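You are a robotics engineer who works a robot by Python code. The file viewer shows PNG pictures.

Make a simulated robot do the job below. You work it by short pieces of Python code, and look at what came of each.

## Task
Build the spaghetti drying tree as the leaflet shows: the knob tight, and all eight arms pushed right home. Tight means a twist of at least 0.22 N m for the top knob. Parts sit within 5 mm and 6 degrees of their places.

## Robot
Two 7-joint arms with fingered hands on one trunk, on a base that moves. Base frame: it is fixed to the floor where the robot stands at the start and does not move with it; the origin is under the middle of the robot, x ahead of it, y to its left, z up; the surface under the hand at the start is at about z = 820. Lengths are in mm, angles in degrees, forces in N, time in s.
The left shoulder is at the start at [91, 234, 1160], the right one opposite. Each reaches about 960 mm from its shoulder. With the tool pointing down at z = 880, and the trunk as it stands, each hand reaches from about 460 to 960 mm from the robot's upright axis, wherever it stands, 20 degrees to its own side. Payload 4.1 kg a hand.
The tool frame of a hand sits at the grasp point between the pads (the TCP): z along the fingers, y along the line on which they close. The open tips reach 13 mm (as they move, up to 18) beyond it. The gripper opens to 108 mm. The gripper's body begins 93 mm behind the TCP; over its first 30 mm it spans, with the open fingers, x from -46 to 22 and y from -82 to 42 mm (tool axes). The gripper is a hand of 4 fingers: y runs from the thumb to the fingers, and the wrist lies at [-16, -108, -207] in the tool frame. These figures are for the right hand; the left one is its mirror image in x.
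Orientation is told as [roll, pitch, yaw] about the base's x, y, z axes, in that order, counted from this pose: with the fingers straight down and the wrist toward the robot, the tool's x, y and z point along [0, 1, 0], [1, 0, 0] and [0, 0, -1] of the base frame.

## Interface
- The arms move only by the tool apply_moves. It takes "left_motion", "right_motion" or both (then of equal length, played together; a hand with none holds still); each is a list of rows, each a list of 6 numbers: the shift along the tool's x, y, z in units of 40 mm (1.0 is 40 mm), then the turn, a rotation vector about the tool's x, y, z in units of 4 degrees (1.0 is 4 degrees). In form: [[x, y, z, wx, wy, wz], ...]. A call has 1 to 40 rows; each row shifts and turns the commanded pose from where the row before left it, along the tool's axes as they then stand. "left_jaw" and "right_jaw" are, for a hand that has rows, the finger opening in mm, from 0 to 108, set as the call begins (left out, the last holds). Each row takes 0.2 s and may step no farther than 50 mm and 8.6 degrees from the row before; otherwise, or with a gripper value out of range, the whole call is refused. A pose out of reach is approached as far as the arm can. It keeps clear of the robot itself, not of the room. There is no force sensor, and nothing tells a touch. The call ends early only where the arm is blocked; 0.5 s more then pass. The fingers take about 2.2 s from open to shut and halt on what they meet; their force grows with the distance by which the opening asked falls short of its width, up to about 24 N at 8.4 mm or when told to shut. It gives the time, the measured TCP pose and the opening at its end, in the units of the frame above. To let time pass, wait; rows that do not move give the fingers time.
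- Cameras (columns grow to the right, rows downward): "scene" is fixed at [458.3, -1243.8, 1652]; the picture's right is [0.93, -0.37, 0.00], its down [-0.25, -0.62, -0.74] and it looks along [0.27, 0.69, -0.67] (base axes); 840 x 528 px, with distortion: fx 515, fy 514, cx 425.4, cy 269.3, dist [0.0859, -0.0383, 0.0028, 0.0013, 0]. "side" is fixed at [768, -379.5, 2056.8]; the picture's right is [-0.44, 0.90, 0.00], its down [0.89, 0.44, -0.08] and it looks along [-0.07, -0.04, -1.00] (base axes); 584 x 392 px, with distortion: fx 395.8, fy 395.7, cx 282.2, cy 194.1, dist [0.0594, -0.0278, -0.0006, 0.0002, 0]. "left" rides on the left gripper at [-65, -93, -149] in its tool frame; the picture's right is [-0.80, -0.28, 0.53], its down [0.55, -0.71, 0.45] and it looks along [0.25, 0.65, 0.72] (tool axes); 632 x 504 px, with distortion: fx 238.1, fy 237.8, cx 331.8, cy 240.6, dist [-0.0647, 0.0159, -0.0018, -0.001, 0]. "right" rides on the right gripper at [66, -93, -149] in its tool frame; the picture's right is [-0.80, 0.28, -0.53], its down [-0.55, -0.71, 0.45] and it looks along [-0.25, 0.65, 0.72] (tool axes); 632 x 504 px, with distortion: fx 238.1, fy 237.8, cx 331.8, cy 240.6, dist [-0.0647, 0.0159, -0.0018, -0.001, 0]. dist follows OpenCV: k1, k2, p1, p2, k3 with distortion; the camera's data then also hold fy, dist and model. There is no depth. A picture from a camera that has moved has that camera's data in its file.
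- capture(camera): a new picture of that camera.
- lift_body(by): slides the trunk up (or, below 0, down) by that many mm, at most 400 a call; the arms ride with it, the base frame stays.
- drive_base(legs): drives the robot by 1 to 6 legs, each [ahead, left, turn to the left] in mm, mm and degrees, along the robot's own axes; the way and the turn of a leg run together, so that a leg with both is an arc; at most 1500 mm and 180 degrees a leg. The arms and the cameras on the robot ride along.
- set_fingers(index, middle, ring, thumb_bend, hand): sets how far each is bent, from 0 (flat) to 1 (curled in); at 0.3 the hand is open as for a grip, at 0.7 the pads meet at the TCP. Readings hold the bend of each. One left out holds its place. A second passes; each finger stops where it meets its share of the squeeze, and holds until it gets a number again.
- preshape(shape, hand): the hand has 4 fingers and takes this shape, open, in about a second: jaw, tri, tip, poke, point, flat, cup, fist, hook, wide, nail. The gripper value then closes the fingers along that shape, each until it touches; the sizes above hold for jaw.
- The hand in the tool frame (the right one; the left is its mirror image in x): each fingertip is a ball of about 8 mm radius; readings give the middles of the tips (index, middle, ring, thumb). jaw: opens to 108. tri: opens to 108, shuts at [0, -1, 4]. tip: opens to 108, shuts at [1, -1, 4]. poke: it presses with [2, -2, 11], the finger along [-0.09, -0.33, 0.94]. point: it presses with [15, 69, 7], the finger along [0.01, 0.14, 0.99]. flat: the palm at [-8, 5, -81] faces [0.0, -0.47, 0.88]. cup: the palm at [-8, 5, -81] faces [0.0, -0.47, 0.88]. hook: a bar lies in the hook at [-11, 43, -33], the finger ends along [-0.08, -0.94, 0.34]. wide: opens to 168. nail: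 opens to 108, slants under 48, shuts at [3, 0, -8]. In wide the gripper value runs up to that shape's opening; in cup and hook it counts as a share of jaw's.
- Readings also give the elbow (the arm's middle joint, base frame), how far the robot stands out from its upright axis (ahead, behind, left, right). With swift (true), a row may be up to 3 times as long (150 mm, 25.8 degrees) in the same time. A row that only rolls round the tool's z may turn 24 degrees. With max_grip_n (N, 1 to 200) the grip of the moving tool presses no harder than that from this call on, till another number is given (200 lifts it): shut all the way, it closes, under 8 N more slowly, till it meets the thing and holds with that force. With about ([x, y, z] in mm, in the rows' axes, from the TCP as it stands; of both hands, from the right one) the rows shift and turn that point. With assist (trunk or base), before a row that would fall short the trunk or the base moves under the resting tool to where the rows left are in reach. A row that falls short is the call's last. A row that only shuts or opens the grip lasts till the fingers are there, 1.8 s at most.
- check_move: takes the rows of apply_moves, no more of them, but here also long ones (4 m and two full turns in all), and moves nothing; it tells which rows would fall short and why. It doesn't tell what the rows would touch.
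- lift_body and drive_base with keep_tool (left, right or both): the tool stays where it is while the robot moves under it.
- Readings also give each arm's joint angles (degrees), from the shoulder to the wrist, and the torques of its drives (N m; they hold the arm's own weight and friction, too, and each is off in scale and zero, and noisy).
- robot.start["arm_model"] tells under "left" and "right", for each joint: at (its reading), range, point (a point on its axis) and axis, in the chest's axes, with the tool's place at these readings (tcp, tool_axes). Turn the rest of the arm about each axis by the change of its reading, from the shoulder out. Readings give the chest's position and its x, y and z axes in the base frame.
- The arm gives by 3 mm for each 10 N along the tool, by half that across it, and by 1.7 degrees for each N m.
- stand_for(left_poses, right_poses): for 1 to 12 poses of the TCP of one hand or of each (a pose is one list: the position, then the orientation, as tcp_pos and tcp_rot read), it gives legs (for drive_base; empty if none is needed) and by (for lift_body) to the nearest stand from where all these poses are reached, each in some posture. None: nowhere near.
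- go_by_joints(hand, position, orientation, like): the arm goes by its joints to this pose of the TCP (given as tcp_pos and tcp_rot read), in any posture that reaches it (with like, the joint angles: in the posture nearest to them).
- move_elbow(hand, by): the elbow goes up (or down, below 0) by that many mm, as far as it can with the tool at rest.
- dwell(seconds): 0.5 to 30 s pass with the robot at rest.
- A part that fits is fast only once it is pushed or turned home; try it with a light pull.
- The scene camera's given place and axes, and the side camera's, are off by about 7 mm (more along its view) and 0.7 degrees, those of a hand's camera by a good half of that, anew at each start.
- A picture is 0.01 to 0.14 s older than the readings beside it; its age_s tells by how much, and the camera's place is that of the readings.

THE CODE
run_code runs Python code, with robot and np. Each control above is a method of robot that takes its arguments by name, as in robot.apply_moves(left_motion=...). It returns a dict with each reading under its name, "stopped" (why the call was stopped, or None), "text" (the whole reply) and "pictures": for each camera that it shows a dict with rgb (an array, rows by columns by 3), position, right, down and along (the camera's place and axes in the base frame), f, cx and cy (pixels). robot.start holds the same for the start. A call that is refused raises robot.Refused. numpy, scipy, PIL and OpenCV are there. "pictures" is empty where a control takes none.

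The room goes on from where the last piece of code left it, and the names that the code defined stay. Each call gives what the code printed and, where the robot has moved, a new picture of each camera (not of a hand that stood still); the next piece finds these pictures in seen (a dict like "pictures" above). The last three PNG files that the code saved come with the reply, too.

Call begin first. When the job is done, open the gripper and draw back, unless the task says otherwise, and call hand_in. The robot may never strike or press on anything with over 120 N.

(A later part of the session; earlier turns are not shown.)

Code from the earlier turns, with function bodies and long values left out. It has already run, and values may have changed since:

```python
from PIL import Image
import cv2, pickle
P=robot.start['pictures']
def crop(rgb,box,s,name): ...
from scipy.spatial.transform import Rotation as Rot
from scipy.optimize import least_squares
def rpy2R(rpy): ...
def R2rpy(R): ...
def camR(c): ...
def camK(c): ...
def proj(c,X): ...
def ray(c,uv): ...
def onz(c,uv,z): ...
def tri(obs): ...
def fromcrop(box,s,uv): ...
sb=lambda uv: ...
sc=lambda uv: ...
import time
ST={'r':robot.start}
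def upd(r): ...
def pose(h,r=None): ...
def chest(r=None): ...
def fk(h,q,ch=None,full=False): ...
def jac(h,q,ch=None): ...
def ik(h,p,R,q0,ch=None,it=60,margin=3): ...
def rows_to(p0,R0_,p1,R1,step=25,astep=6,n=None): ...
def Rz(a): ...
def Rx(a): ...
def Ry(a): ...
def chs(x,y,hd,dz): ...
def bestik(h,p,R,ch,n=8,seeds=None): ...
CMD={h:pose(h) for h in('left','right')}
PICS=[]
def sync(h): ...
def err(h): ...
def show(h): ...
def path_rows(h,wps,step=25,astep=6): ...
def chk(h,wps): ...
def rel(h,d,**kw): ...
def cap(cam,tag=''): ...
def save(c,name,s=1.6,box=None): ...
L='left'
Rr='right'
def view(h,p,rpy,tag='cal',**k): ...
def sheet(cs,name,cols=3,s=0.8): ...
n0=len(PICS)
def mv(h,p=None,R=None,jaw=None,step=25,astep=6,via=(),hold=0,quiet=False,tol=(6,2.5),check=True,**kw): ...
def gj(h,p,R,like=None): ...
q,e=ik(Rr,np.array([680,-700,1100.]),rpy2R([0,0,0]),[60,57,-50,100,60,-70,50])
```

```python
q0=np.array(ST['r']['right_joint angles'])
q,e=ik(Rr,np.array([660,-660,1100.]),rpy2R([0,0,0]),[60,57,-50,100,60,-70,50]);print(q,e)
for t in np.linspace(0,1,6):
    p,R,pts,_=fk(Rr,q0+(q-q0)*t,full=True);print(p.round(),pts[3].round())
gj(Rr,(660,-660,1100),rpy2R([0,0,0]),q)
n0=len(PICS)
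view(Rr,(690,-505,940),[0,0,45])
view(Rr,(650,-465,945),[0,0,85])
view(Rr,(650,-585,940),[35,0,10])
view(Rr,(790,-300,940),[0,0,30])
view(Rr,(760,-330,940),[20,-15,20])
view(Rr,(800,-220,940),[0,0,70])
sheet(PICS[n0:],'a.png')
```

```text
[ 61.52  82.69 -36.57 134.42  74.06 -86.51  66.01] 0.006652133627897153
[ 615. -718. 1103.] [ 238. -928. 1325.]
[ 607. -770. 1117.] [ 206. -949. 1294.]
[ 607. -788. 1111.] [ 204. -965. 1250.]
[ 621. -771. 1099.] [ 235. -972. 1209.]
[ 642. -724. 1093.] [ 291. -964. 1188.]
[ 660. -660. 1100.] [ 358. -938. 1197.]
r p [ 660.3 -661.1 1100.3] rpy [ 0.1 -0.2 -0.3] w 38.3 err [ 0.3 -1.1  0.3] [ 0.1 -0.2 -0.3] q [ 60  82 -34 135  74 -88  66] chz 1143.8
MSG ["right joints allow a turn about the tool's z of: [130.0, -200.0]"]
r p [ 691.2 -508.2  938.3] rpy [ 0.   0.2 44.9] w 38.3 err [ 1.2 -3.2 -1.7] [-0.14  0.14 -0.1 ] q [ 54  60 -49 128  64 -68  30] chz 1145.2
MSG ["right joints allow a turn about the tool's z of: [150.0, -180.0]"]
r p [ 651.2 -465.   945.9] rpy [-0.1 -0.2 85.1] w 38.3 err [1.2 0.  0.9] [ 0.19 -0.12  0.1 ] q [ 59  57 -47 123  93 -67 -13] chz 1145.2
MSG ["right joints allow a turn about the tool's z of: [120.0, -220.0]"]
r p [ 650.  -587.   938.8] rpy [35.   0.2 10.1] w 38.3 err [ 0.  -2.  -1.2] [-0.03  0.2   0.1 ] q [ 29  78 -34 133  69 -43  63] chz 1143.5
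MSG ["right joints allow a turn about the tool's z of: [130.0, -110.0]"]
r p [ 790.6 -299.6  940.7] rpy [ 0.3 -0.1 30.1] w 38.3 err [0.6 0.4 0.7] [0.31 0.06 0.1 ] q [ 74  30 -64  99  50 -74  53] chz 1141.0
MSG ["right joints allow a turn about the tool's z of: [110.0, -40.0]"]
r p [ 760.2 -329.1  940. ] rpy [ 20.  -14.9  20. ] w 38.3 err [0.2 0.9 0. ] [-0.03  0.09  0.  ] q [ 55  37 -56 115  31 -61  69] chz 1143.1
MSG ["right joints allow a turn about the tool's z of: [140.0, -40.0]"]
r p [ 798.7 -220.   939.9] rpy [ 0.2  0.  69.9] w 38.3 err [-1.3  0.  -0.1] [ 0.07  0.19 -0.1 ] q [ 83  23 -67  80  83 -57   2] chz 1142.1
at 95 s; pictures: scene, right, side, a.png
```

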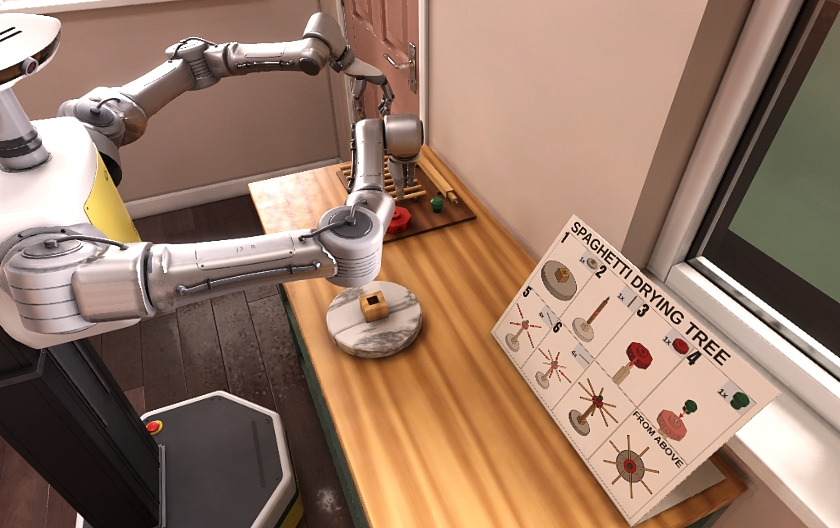

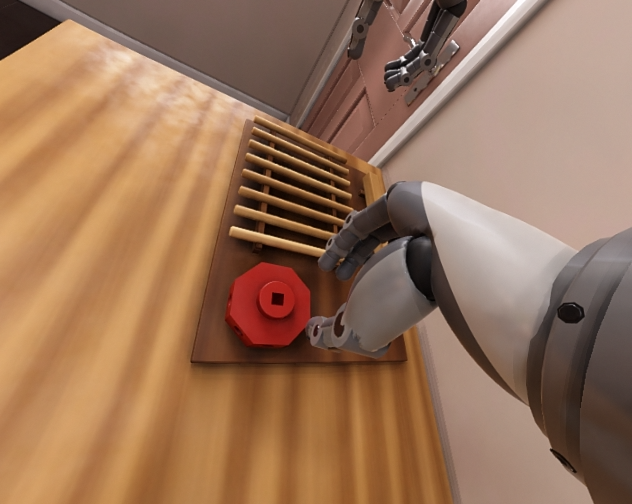

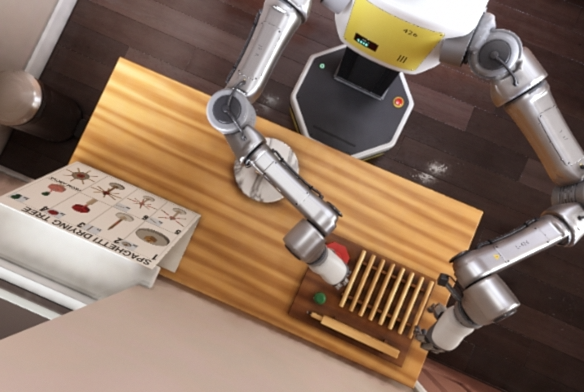

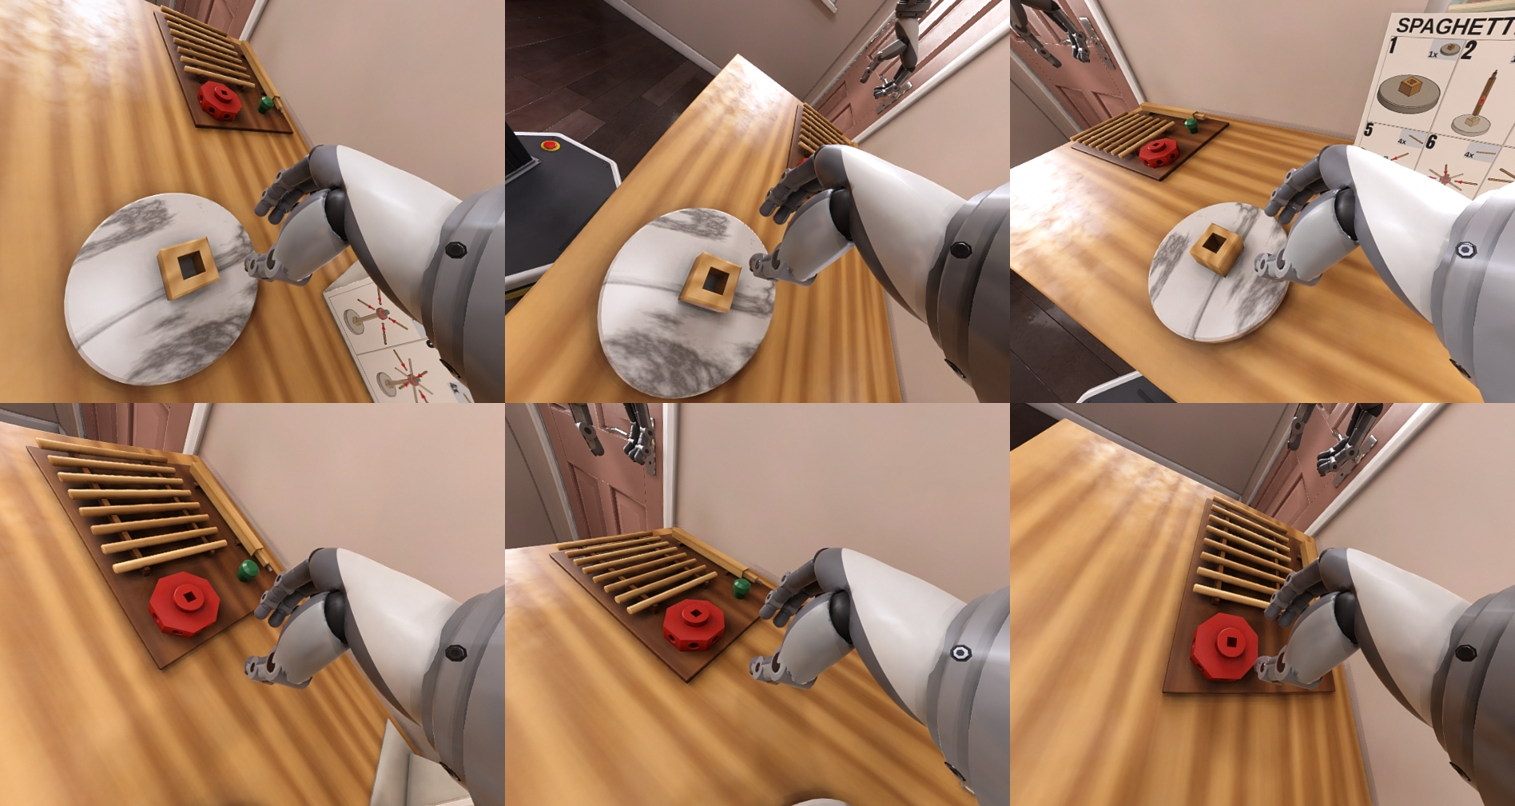

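```python
mv(Rr,(660,-680,1020),rpy2R([0,0,20]),via=[((780,-300,1020),rpy2R([0,0,50]))])
from scipy import ndimage as ndi
CAL={k:np.zeros(6) for k in('left','right','scene','side')}
def adj(c,d):
    M=camR(c); o=dict(c); o['position']=np.array(c['position'])+M.T@d[:3]
    M2=Rot.from_rotvec(np.radians(d[3:])).as_matrix().T@M
    o['right'],o['down'],o['along']=M2; return o
def cc(c,cal=None): return adj(c,(cal or CAL)[c['cam']]+c.get('d',np.zeros(6)))
HM={}
m=np.zeros((504,632),np.uint8);cv2.fillPoly(m,[np.array([(0,222),(20,228),(130,182),(232,156),(275,165),(320,200),(354,255),(350,275),(335,282),(345,308),(370,318),(368,348),(340,360),(280,370),(210,305),(140,385),(75,445),(30,504),(0,504)])],1);HM['left']=m
m=np.zeros((504,632),np.uint8);cv2.fillPoly(m,[np.array([(632,222),(580,243),(500,198),(425,174),(385,180),(345,210),(312,258),(315,275),(330,285),(325,308),(298,318),(298,345),(330,360),(388,366),(440,312),(480,370),(520,410),(560,504),(632,504)])],1);HM['right']=m
def holecen(c,X,rad):
    k=cc(c);uv=proj(k,X)[0]; z=((np.array(X)-k['position'])@k['along'])
    H,W=c['rgb'].shape[:2]
    if z<0 or not(15<uv[0]<W-15 and 15<uv[1]<H-15): return None
    if c['cam'] in HM and HM[c['cam']][int(uv[1]),int(uv[0])]: return None
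    im=c['rgb'].astype(float); R_=im[...,0]
    rp=rad*c['f']/z
    yy,xx=np.mgrid[:H,:W]; win=(xx-uv[0])**2+(yy-uv[1])**2<(rp+6)**2
    sc_=R_-0.6*im[...,2]
    dark=(sc_<0.55*np.percentile(sc_[win],80))&win
    lab,n=ndi.label(dark)
    best=None
    for i in range(1,n+1):
        mm=lab==i
        if mm.sum()<6: continue
        cen=np.array([xx[mm].mean(),yy[mm].mean()]);d=np.linalg.norm(cen-uv)
        if best is None or d<best[0]: best=(d,cen,mm.sum())
    return best
obs=[]
for c in PICS:
    for j,(X,rad) in enumerate([((633,-502,881),17),((781,-199,863.5),11)]):
        b=holecen(c,X,rad)
        if b: obs.append((c,j,b[1])); print(c['id'],c['cam'],j,(b[1]-proj(c,X)[0]).round(1),b[2],end=' | ')
```

```text
MSG ["right joints allow a turn about the tool's z of: [120.0, -210.0]"]
r p [ 659.5 -682.6 1018.9] rpy [ 0.1 -0.1 20. ] w 38.3 err [-0.5 -2.6 -1.1] [ 0.13 -0.06  0.  ] q [ 57  93 -53 135  71 -55  45] chz 1159.2
0 scene 0 [-0.2 -6.6] 78 | 0 scene 1 [0.3 0.5] 6 | 1 side 0 [-0.3  0.1] 35 | 1 side 1 [ 3.2 -3.9] 88 | 2 left 1 [ 6.7 -2.3] 24 | 3 right 0 [2.7 4.9] 282 | 4 left 1 [13.5 -6.8] 22 | 5 left 1 [17.3 -8.7] 32 | 6 left 1 [25.7  0.8] 41 | 8 left 1 [ 10.8 -11.4] 68 | 9 left 0 [  4.8 -12.1] 34 | 9 left 1 [ 3.2 -4.8] 131 | 10 left 0 [  7.  -18.6] 110 | 10 left 1 [ 8.7 -2.7] 298 | 11 left 1 [17.5 -3. ] 109 | 12 left 1 [12.6 -6.9] 74 | 13 left 0 [16.1 -5.2] 763 | 13 left 1 [ 1.5 -3.1] 26 | 14 left 0 [ 9.2 -6.8] 808 | 15 left 0 [ 2.9 -2.7] 703 | 16 left 0 [12.1 -6.7] 348 | 17 left 0 [11.4 -6.8] 346 | 17 left 1 [ 1.7 -2. ] 38 | 18 right 0 [5.5 6.2] 509 | 19 right 0 [8.4 4.3] 938 | 20 right 0 [5.5 8.4] 802 | 20 right 1 [3.5 8.4] 57 | 21 right 0 [ 5.8 10.1] 634 | 21 right 1 [ 3.1 -5.9] 162 | 22 right 0 [4.9 0.1] 441 | 23 right 0 [8.4 3.5] 750 | 24 right 0 [8.5 3.5]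 756 | 25 right 0 [ 5.5 -0.5] 573 | 26 right 0 [5.8 1.4] 545 | 27 right 0 [ 4.7 10.5] 801 | 27 right 1 [ 3.3 -4.9] 148 | 28 right 0 [-2.3 11.9] 654 | 29 right 0 [3.8 2.4] 404 | 29 right 1 [1.5 3.2] 11 | 30 right 1 [4.7 8.5] 116 | 31 right 1 [5.1 4.5] 66 | 32 right 1 [-0.1 11.1] 117 |
at 100 s; pictures: scene, right, side
```

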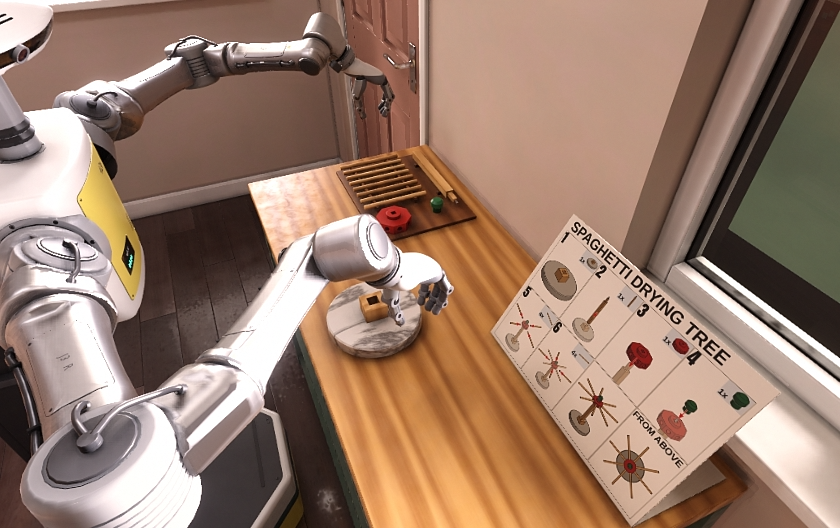

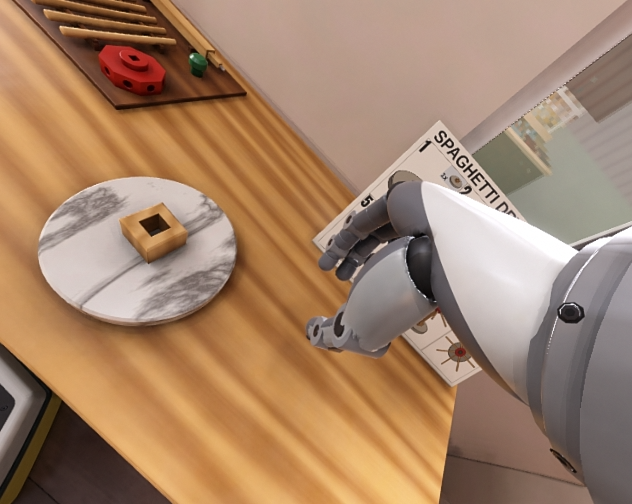

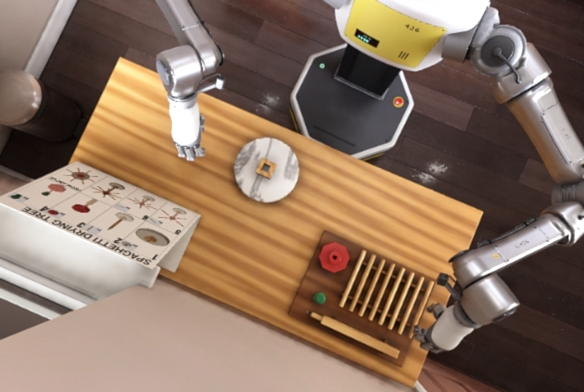

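```python
ob=[o for o in obs if o[0]['cam'] in(L,Rr)]
def f(x):
    cal={L:x[:6],Rr:x[6:12]};X=x[12:].reshape(2,3)
    return np.r_[np.concatenate([proj(cc(c,cal),X[j])[0]-uv for c,j,uv in ob]),x[:12]/np.array([3,3,3,.4,.4,.4]*2)]
s=least_squares(f,np.r_[np.zeros(12),633,-502,881,781,-199,863.5],loss='cauchy',f_scale=1.5)
print(s.x[:6],s.x[6:12],s.x[12:]); print(np.median(abs(s.fun[:-12])))
CAL[L]=s.x[:6].copy();CAL[Rr]=s.x[6:12].copy()
X0=s.x[12:].reshape(2,3)
def edgefind(c,P3,T3,rng_,mask=True,pol=0,minG=4,img=None):
    k=cc(c); H,W=c['rgb'].shape[:2]
    z=(P3-k['position'])@k['along']; rr=np.linalg.norm(P3-k['position'],axis=1)
    uv=proj(k,P3);t=proj(k,P3+0.2*T3)-uv;t/=np.linalg.norm(t,axis=1)[:,None]+1e-12;n=np.c_[-t[:,1],t[:,0]]
    ok=(z>0.45*rr)&(uv[:,0]>4)&(uv[:,0]<W-5)&(uv[:,1]>4)&(uv[:,1]<H-5)
    if mask is not False:
        M=HM.get(c['cam']) if mask is True else mask
        if M is not None:
            iu=np.clip(np.nan_to_num(uv).round().astype(int),0,[W-1,H-1]); ok&=M[iu[:,1],iu[:,0]]==0
    if img is None:
        if '_f' not in c: c['_f']=cv2.GaussianBlur(c['rgb'].astype(np.float32),(0,0),0.6)
        img=c['_f']
    ss=np.arange(-rng_-.5,rng_+.51,0.25)
    prof=0
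    for o in(-1,0,1):
        xy=np.nan_to_num(uv[:,None,:]+ss[None,:,None]*n[:,None,:]+o*t[:,None,:]).clip(-1e4,1e4).astype(np.float32)
        prof=prof+cv2.remap(img,xy[...,0],xy[...,1],cv2.INTER_CUBIC,borderMode=cv2.BORDER_REPLICATE)/3
    if prof.ndim==2: prof=prof[...,None]
    g=prof[:,4:]-prof[:,:-4]; s2=ss[2:-2]
    G=np.linalg.norm(g,axis=2) if np.all(pol==0) else (g.sum(2)/np.sqrt(g.shape[2]))*np.reshape(pol,(-1,1))
    i=G.argmax(1); ar=np.arange(len(i)); ok&=(i>0)&(i<len(s2)-1)&(G[ar,i]>minG)
    i=np.clip(i,1,len(s2)-2);a,b,d=G[ar,i-1],G[ar,i],G[ar,i+1]
    off=s2[i]+0.25*0.5*(a-d)/np.minimum(a-2*b+d,-1e-6)
    return ok,uv+off[:,None]*n,n,b
def seg(a,b,n,m=0.12):
    a=np.array(a,float);b=np.array(b,float);t=np.linspace(m,1-m,n)[:,None]
    return a+(b-a)*t,np.tile((b-a)/np.linalg.norm(b-a),(n,1))
def poly(cen,apo,N,ang,n,m=0.15,R=None):
    Rv=apo/np.cos(np.pi/N);a=np.radians(ang)+np.pi/N+np.arange(N+1)*2*np.pi/N
    V=np.c_[Rv*np.cos(a),Rv*np.sin(a),0*a]
    if R is not None: V=V@R.T
    V=V+np.array(cen)
    ps=[seg(V[i],V[i+1],n,m) for i in range(N)]
    return np.vstack([p[0] for p in ps]),np.vstack([p[1] for p in ps])
def circ(cen,r,n,R=None):
    a=np.arange(n)*2*np.pi/n;P_=np.c_[r*np.cos(a),r*np.sin(a),0*a];T=np.c_[-np.sin(a),np.cos(a),0*a]
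    if R is not None: P_=P_@R.T;T=T@R.T
    return P_+np.array(cen),T
def cat(l): return np.vstack([p[0] for p in l]),np.vstack([p[1] for p in l])
def overlay(c,P3,name=None,s=5,pad=15,box=None,extra=None,col=(0,255,255)):
    k=cc(c);uv=proj(k,P3);H,W=c['rgb'].shape[:2]
    if box is None:
        lo=np.clip(uv.min(0)-pad,0,[W-20,H-20]).astype(int);hi=np.clip(uv.max(0)+pad,lo+20,[W,H]).astype(int);box=(*lo,*hi)
    im=c['rgb'][box[1]:box[3],box[0]:box[2]].astype(np.uint8)
    if s<0: s=-s/max(im.shape[:2])
    im=cv2.resize(im,None,fx=s,fy=s,interpolation=cv2.INTER_CUBIC)
    for pts,cl in((uv,col),(extra,(255,255,0))):
        if pts is None: continue
        for u in pts:
            q=(np.array(u)-box[:2]+.5)*s-.5
            if abs(q).max()<1e4: cv2.circle(im,(int(q[0]*16),int(q[1]*16)),20,cl,-1,cv2.LINE_AA,4)
    if name: Image.fromarray(im).save(name)
    return im
def grid(ims,name,cols=3):
    H=max(i.shape[0] for i in ims);W=max(i.shape[1] for i in ims)
    o=np.zeros((H*((len(ims)+cols-1)//cols),W*min(cols,len(ims)),3),np.uint8)
    for i,m in enumerate(ims): o[H*(i//cols):H*(i//cols)+m.shape[0],W*(i%cols):W*(i%cols)+m.shape[1]]=m
    Image.fromarray(o).save(name)
def m_sock(x): return cat([poly(x[:3],x[4],4,x[3],6),poly(x[:3],x[5],4,x[3],8),circ([x[6],x[7],x[8]],x[9],48)])
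def m_hub(x): return cat([poly(x[:3],x[4],4,x[3],4,.25),poly([x[0],x[1],x[5]],x[6],8,x[3],5)])
xs=np.r_[X0[0],5,11.5,23,X0[0][:2],843,100];xh=np.r_[X0[1],5,6,853,42]
grid([overlay(PICS[i],m_sock(xs)[0],s=-480) for i in(14,16,27)]+[overlay(PICS[i],m_hub(xh)[0],s=-480) for i in(5,10,31)],'a.png')
```

```text
[-3.87  1.02  9.55 -0.3  -0.12  0.24] [ 0.56 -4.12 -2.13  0.22  0.21  0.13] [ 634.9  -507.47  884.81  783.94 -203.9   864.57]
0.8302149727559538
at 100 s; pictures: a.png
```

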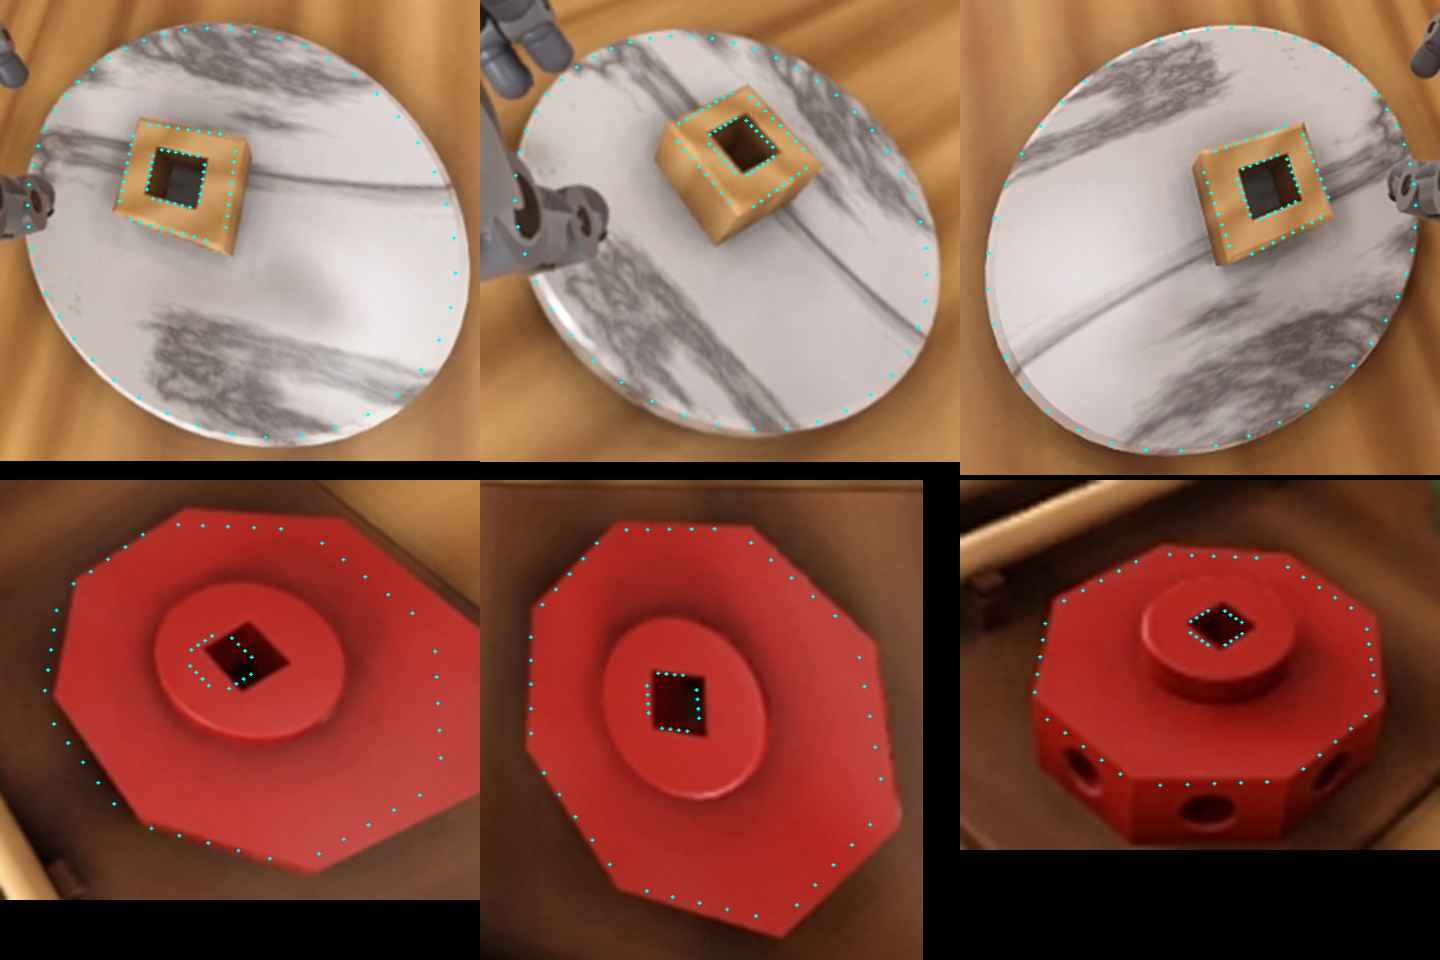

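```python
UP=np.array([0,0,1.])
def sil(c,PT,up=UP,mrg=0.0):
    P_,T=PT; N=np.cross(T,up); v=cc(c)['position']-P_; return (v*N).sum(1)/np.linalg.norm(v,axis=1)<-mrg
def m_all(x):
    s,h,t=x[:10],x[10:17],x[17:]
    tr=[];Rt=Rz(t[3]);cs=[np.array([t[0],t[1],t[2]])+Rt@np.array([a*t[4],b*t[5],0]) for a,b in[(-1,-1),(1,-1),(1,1),(-1,1),(-1,-1)]]
    return [poly(s[:3],s[4],4,s[3],6),poly(s[:3],s[5],4,s[3],8),circ(s[6:9],s[9],60),poly(h[:3],h[4],4,h[3],4,.25),poly([h[0],h[1],h[5]],h[6],8,h[3],5),cat([seg(cs[i],cs[i+1],12,.05) for i in range(4)])]
SILF=[0,1,1,0,1,1]
xa=np.r_[X0[0],5,11.5,24,X0[0][:2],843,102,X0[1],3,6.2,854,44, 855,-73,826,2.7,140,184]
use=[c for c in PICS if c['cam'] in(L,Rr) and c['id'] not in(4,5,6,7,24)]
from scipy.sparse import lil_matrix
def BA(use,xa,rng_,fs,sp=(0.3,0.1),groups=(0,1,2,3,4,5)):
    G=m_all(xa);Pa,Ta=cat(G);ms=[]
    for c in use:
        vis=np.concatenate([(sil(c,g,mrg=0.02) if f_ else np.ones(len(g[0]),bool))&(gi in groups) for gi,(g,f_) in enumerate(zip(G,SILF))])
        ok,uv,n,b=edgefind(c,Pa,Ta,rng_,minG=7);ok&=vis;ms.append((np.where(ok)[0],uv[ok],n[ok]))
    nx=len(xa)
    def f(x):
        cal={L:x[:6],Rr:x[6:12]};Pa=cat(m_all(x[12:12+nx]))[0];d=x[12+nx:].reshape(-1,6);o=[]
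        for c,m,dd in zip(use,ms,d):
            o.append(((proj(adj(c,cal[c['cam']]+dd),Pa[m[0]])-m[1])*m[2]).sum(1) if len(m[0]) else np.zeros(0))
        e=np.concatenate(o); e=np.sign(e)*fs*np.sqrt(np.log1p((e/fs)**2))/0.7
        return np.r_[e,x[:12]/np.array([4,4,6,.4,.4,.4]*2),(d/np.array([sp[0]]*3+[sp[1]]*3)).ravel(),(x[12:12+nx]-xa)*1e-3]
    x0=np.r_[CAL[L],CAL[Rr],xa,np.concatenate([c.get('d',np.zeros(6)) for c in use])]
    s=least_squares(f,x0,max_nfev=8,x_scale='jac');x=s.x
    CAL[L]=x[:6].copy();CAL[Rr]=x[6:12].copy()
    for c,d in zip(use,x[12+nx:].reshape(-1,6)): c['d']=d.copy()
    N=sum(len(m[0]) for m in ms)
    sd=np.sqrt(np.diag(np.linalg.pinv(s.jac.T@s.jac)))
    print('n',N,'med',np.median(abs(s.fun[:N]))*.7,CAL[L],CAL[Rr]);return x[12:12+nx],sd
t=time.time()
for rg,fs,g in[(5,1.5,(0,1,2,3,4)),(4,1,(0,1,2,3,4)),(5,.7,(0,1,2,3,4,5)),(2,.5,(0,1,2,3,4,5)),(1.5,.4,(0,1,2,3,4,5))]:
    xa,sd=BA(use,xa,rg,fs,groups=g)
print(xa,sd[:12+len(xa)],time.time()-t)
for c in use: print(c['id'],c['cam'],c['d'])
grid([overlay(PICS[i],m_sock(xa[:10])[0],s=-480) for i in(14,16,27)]+[overlay(PICS[i],m_hub(xa[10:17])[0],s=-480) for i in(11,10,31)]+[overlay(PICS[i],m_all(xa)[5][0],s=-480) for i in(8,12,31)],'a.png')
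```

```text
n 2315 med 0.1931599011735876 [-1.97  3.14 13.21  0.06 -0.48  0.08] [ 1.61 -3.16 -1.23  0.3   0.15  0.28]
code14:18: RuntimeWarning: invalid value encountered in cast
  iu=np.clip(np.nan_to_num(uv).round().astype(int),0,[W-1,H-1]); ok&=M[iu[:,1],iu[:,0]]==0
n 2351 med 0.17687895317477556 [-1.83  2.69 13.26 -0.04 -0.53  0.09] [ 1.65 -3.02 -1.45  0.36  0.16  0.28]
n 2632 med 0.17963086821120552 [-1.72  2.68 13.27 -0.06 -0.53  0.11] [ 1.41 -3.   -1.49  0.37  0.18  0.26]
n 2580 med 0.15985386569388632 [-1.85  2.8  13.36 -0.03 -0.51  0.1 ] [ 1.59 -3.2  -1.34  0.31  0.15  0.25]
n 2494 med 0.149929341779607 [-1.76  2.8  13.33 -0.02 -0.54  0.1 ] [ 1.74 -3.13 -1.29  0.32  0.14  0.27]
[ 635.65 -508.51  885.67    0.46   11.27   23.35  635.53 -508.77  847.2   100.09  783.88 -205.64  865.29    2.21    6.16  855.26   42.29  854.37
  -75.77  828.59    2.21  140.45  184.29] [0.35 0.37 0.38 0.06 0.06 0.06 0.32 0.33 0.43 0.06 0.05 0.05 0.22 0.2  0.47 0.25 0.04 0.08 0.25 0.21 0.54 0.17 0.25 0.26 0.52 0.29 0.05 0.56 0.1
 0.53 0.54 0.85 0.09 0.49 0.56] 56.91988229751587
2 left [-0.04 -0.08 -0.02  0.06 -0.02 -0.06]
3 right [ 0.09 -0.02  0.05  0.03  0.1   0.04]
8 left [-0.21  0.16  0.01 -0.01 -0.07  0.06]
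9 left [ 0.06 -0.46 -0.    0.12  0.04 -0.02]
10 left [-0.14  0.19  0.36 -0.06 -0.1   0.05]
11 left [ 0.36  0.13 -0.35 -0.14  0.17  0.01]
12 left [-0.34 -0.    0.19  0.02 -0.18  0.02]
13 left [ 0.17  0.07 -0.44 -0.09  0.09 -0.  ]
14 left [-0.09 -0.19 -0.31  0.03  0.03 -0.01]
15 left [-0.    0.1   0.76  0.12 -0.14  0.02]
16 left [ 0.03  0.15 -0.17 -0.06  0.06  0.01]
17 left [ 0.2  -0.06  0.    0.01  0.09 -0.07]
18 right [ 0.19 -0.32 -0.15  0.09  0.06  0.12]
19 right [ 0.02  0.49 -0.07 -0.11  0.   -0.05]
20 right [ 0.33 -0.09  0.3   0.12  0.14 -0.03]
21 right [-0.45 -0.53  0.54  0.   -0.08  0.01]
22 right [-0.3  -0.2   0.06  0.06 -0.03 -0.02]
23 right [-0.26  0.02 -0.24 -0.06 -0.16  0.01]
25 right [ 0.05  0.28 -0.04 -0.1   0.02 -0.06]
26 right [-0.13 -0.1   0.09  0.09 -0.02  0.05]
27 right [ 0.08  0.21 -0.73 -0.04 -0.03  0.03]
28 right [ 0.49  0.13  0.43 -0.01  0.22 -0.11]
29 right [ 0.01  0.15 -0.31 -0.09 -0.04  0.03]
30 right [-0.07  0.06 -0.12  0.02 -0.08  0.05]
31 right [-0.22  0.15  0.05 -0.09 -0.17 -0.09]
32 right [ 0.16 -0.24  0.13  0.1   0.08  0.  ]
at 100 s; pictures: a.png
```

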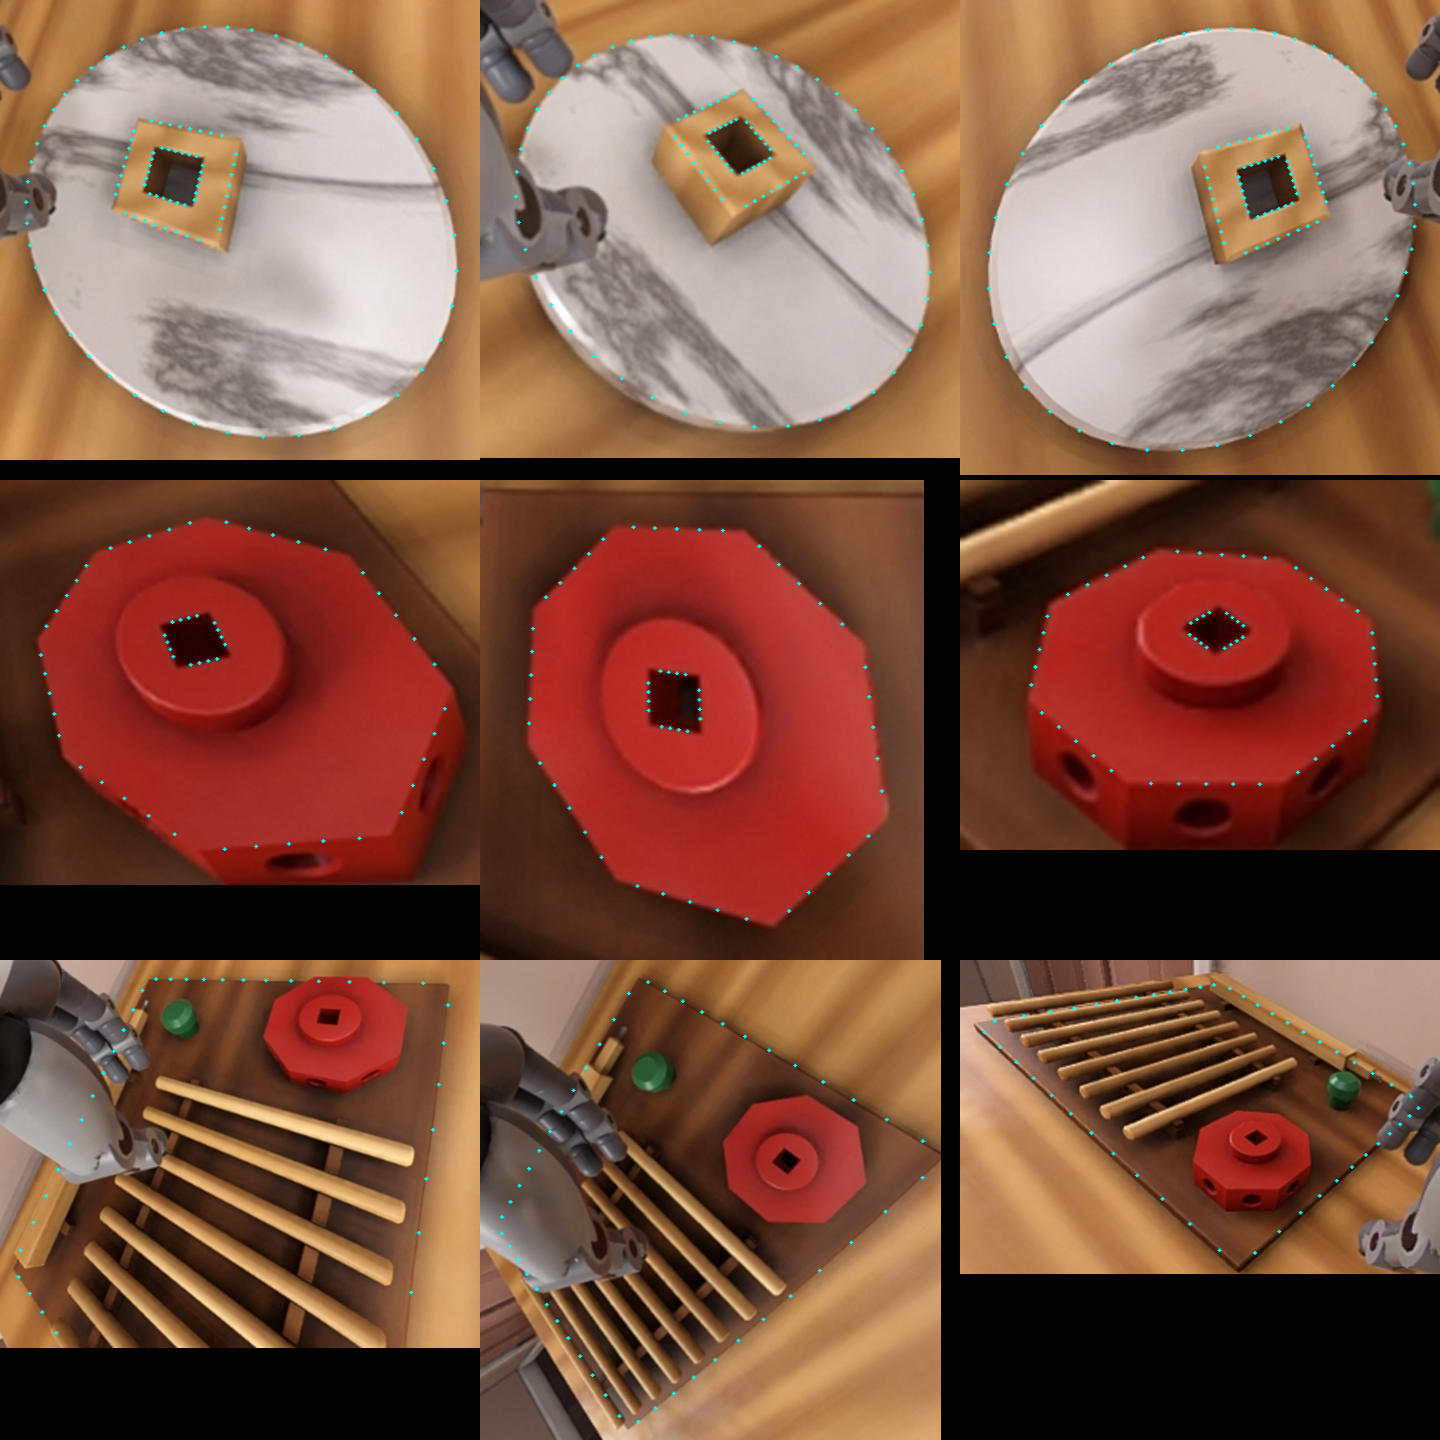

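```python
def tips(h,r):
    p,R=pose(h,r); return np.array(r[h+'_fingertips'])@R.T+p
def sphere_sil(c,X,rad,n=24):
    v=X-cc(c)['position'];v/=np.linalg.norm(v);a=np.cross(v,[0.3,0.5,0.8]);a/=np.linalg.norm(a);b=np.cross(v,a)
    return circ(X,rad,n,np.c_[a,b,v])
ims=[]
for i,h in[(2,L),(14,L),(3,Rr),(27,Rr),(32,L),(28,L)]:
    c=dict(PICS[i]);
    if c['cam']==h: c.pop('d',None)
    ims.append(overlay(c,cat([sphere_sil(c,X,8) for X in tips(h,c['r'])])[0],s=-600,pad=20))
grid(ims,'a.png')
print(PICS[14]['r']['left_fingertips'])
```

```text
[[-8.9, 26.9, 3.7], [10.2, 28.1, 4.3], [26.8, 28.2, 0.6], [1.2, -29.4, 3.4]]
at 100 s; pictures: a.png
```

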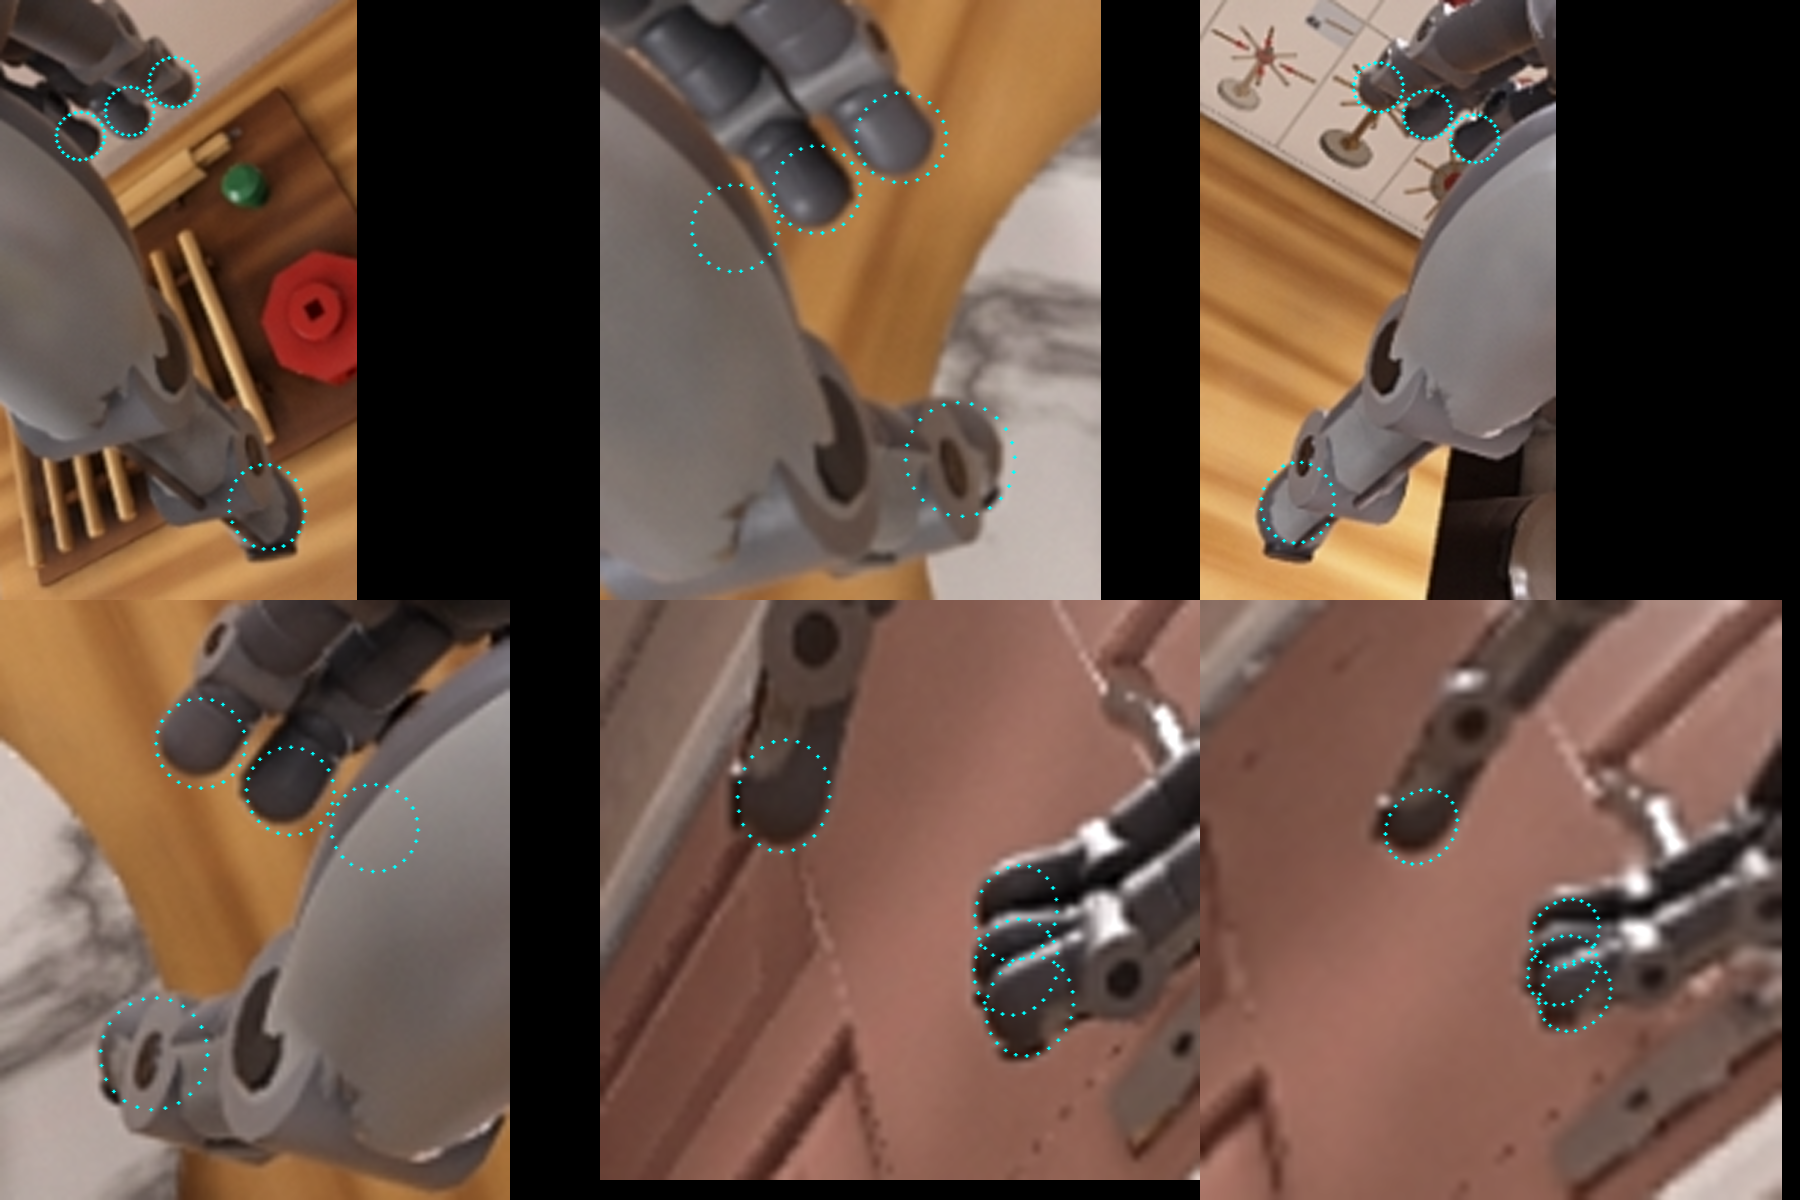

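```python
import warnings; warnings.filterwarnings('ignore')
def fit(model,x0,pics,sched=((4,1.5),(3,.8),(2,.5),(1.5,.4)),prior=None,free=None,minG=6,verbose=True,mask=True,imgf=None):
    """model(x,c)->(P,T,vis[,pol])"""
    x=np.array(x0,float);free=np.arange(len(x)) if free is None else np.array(free)
    prior=np.full(len(x),100.) if prior is None else np.array(prior,float);xp=x.copy()
    for rg,fs in sched:
        ms=[]
        for c in pics:
            o=model(x,c);ok,uv,n,b=edgefind(c,o[0],o[1],rg,minG=minG,mask=c.get('mask',mask),pol=o[3] if len(o)>3 else 0,img=imgf(c) if imgf else None);ok&=o[2];ms.append((np.where(ok)[0],uv[ok],n[ok],cc(c)))
        def f(y):
            xx=x.copy();xx[free]=y
            e=np.concatenate([((proj(m[3],model(xx,c)[0][m[0]])-m[1])*m[2]).sum(1) for c,m in zip(pics,ms) if len(m[0])])
            return np.r_[np.sign(e)*fs*np.sqrt(np.log1p((e/fs)**2))/0.7,(y-xp[free])/prior[free]]
        s=least_squares(f,x[free],max_nfev=15,x_scale='jac');x[free]=s.x
    N=sum(len(m[0]) for m in ms);sd=np.zeros(len(x));sd[free]=np.sqrt(np.diag(np.linalg.pinv(s.jac.T@s.jac)))
    if verbose: print('fit n',[len(m[0]) for m in ms],'med %.2f'%(np.median(abs(s.fun[:N]))*.7),'\n x',x,'\n sd',sd)
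    ST['ms']=ms;ST['sd']=sd
    return x
# fixed cameras
for k,c in(('scene',dict(P['scene'],cam='scene')),('side',dict(P['side'],cam='side'))):
    G=m_all(xa);Pa,Ta=cat(G);xx=np.zeros(6)
    pts={'scene':[(284,766),(374,371)],'side':[(208,213),(517,617)]}[k];cv=sb if k=='scene' else sc
    def f0(d): return np.r_[(proj(adj(c,d),[xa[:3],xa[10:13]])-[cv(p) for p in pts]).ravel()/.5,d/[7,7,14,.7,.7,.7]]
    CAL[k]=least_squares(f0,xx).x
    for rg in(3,2,1.5):
        vis=np.concatenate([(sil(c,g,mrg=0.02) if f_ else np.ones(len(g[0]),bool)) for g,f_ in zip(G,SILF)])
        ok,uv,n,b=edgefind(c,Pa,Ta,rg);ok&=vis
        s=least_squares(lambda d:np.r_[((proj(adj(c,d),Pa[ok])-uv[ok])*n[ok]).sum(1)/.5,d/[7,7,14,.7,.7,.7]],CAL[k],loss='soft_l1');CAL[k]=s.x
    print(k,CAL[k],np.median(abs(s.fun))*.5)
def boxedges(p0,R,h,z0,z1,c,n=10,ends=True,alledges=False):
    """square bar along R[:,2]; returns silhouette (and inner) edges"""
    cam=R.T@(cc(c)['position']-p0);out=[];vis=[]
    fv={(0,1):cam[0]>h,(0,-1):cam[0]<-h,(1,1):cam[1]>h,(1,-1):cam[1]<-h,(2,1):cam[2]>z1,(2,-1):cam[2]<z0}
    def add(a,b,f1,f2,m):
        out.append(seg(p0+R@np.array(a),p0+R@np.array(b),m,0.5/m+0.03));vis.append(np.full(m,(fv[f1] or fv[f2]) if alledges else fv[f1]!=fv[f2]))
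    for sx in(1,-1):
        for sy in(1,-1): add((sx*h,sy*h,z0),(sx*h,sy*h,z1),(0,sx),(1,sy),n)
    if ends:
        for z,sz in((z0,-1),(z1,1)):
            for s_ in(1,-1):
                add((s_*h,-h,z),(s_*h,h,z),(0,s_),(2,sz),3);add((-h,s_*h,z),(h,s_*h,z),(1,s_),(2,sz),3)
    return (*cat(out),np.concatenate(vis))
def cyl(a,b,r,c,n=12,m=.05):
    a=np.array(a,float);b=np.array(b,float);d=(b-a)/np.linalg.norm(b-a);v=cc(c)['position']-a;v-=d*(v@d);D_=np.linalg.norm(v);v/=D_;w=np.cross(d,v)
    ca=r/D_;sa=np.sqrt(max(0,1-ca*ca));o1=r*(ca*v+sa*w);o2=r*(ca*v-sa*w)
    return (*cat([seg(a+o1,b+o1,n,m),seg(b+o2,a+o2,n,m)]),np.ones(2*n,bool))
def cat3(l): return tuple(np.concatenate([p[i] for p in l]) for i in range(len(l[0])))
def m_post0(x,c):
    R=Rz(x[3])@Rx(90);p=x[:3]   # p: shoulder, z to the top
    t=boxedges(p,R,x[6],6,x[7],c,4);t[2][16:28]=False
    return cat3([boxedges(p,R,x[4],-x[5],0,c,16),t,cyl(p+R[:,2]*(x[7]+2),p+R[:,2]*(x[7]+10),x[8],c,3)])
pp=[PICS[i] for i in(4,7,8,9,10,11,30,31)]
xp=np.array([960,-156,848,2.2,11,240,6,36,2.5])
grid([overlay(c,(lambda o:o[0][o[2]])(m_post0(xp,c)),s=-600) for c in[PICS[i] for i in(4,7,8,10,11,30)]],'a.png')
```

```text
scene [ 2.7   0.64 -0.16  0.    0.05  0.14] 0.16587916688159174
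side [-4.37  4.94 -4.34  0.3  -0.12 -0.05] 0.20504664055668853
at 100 s; pictures: a.png
```

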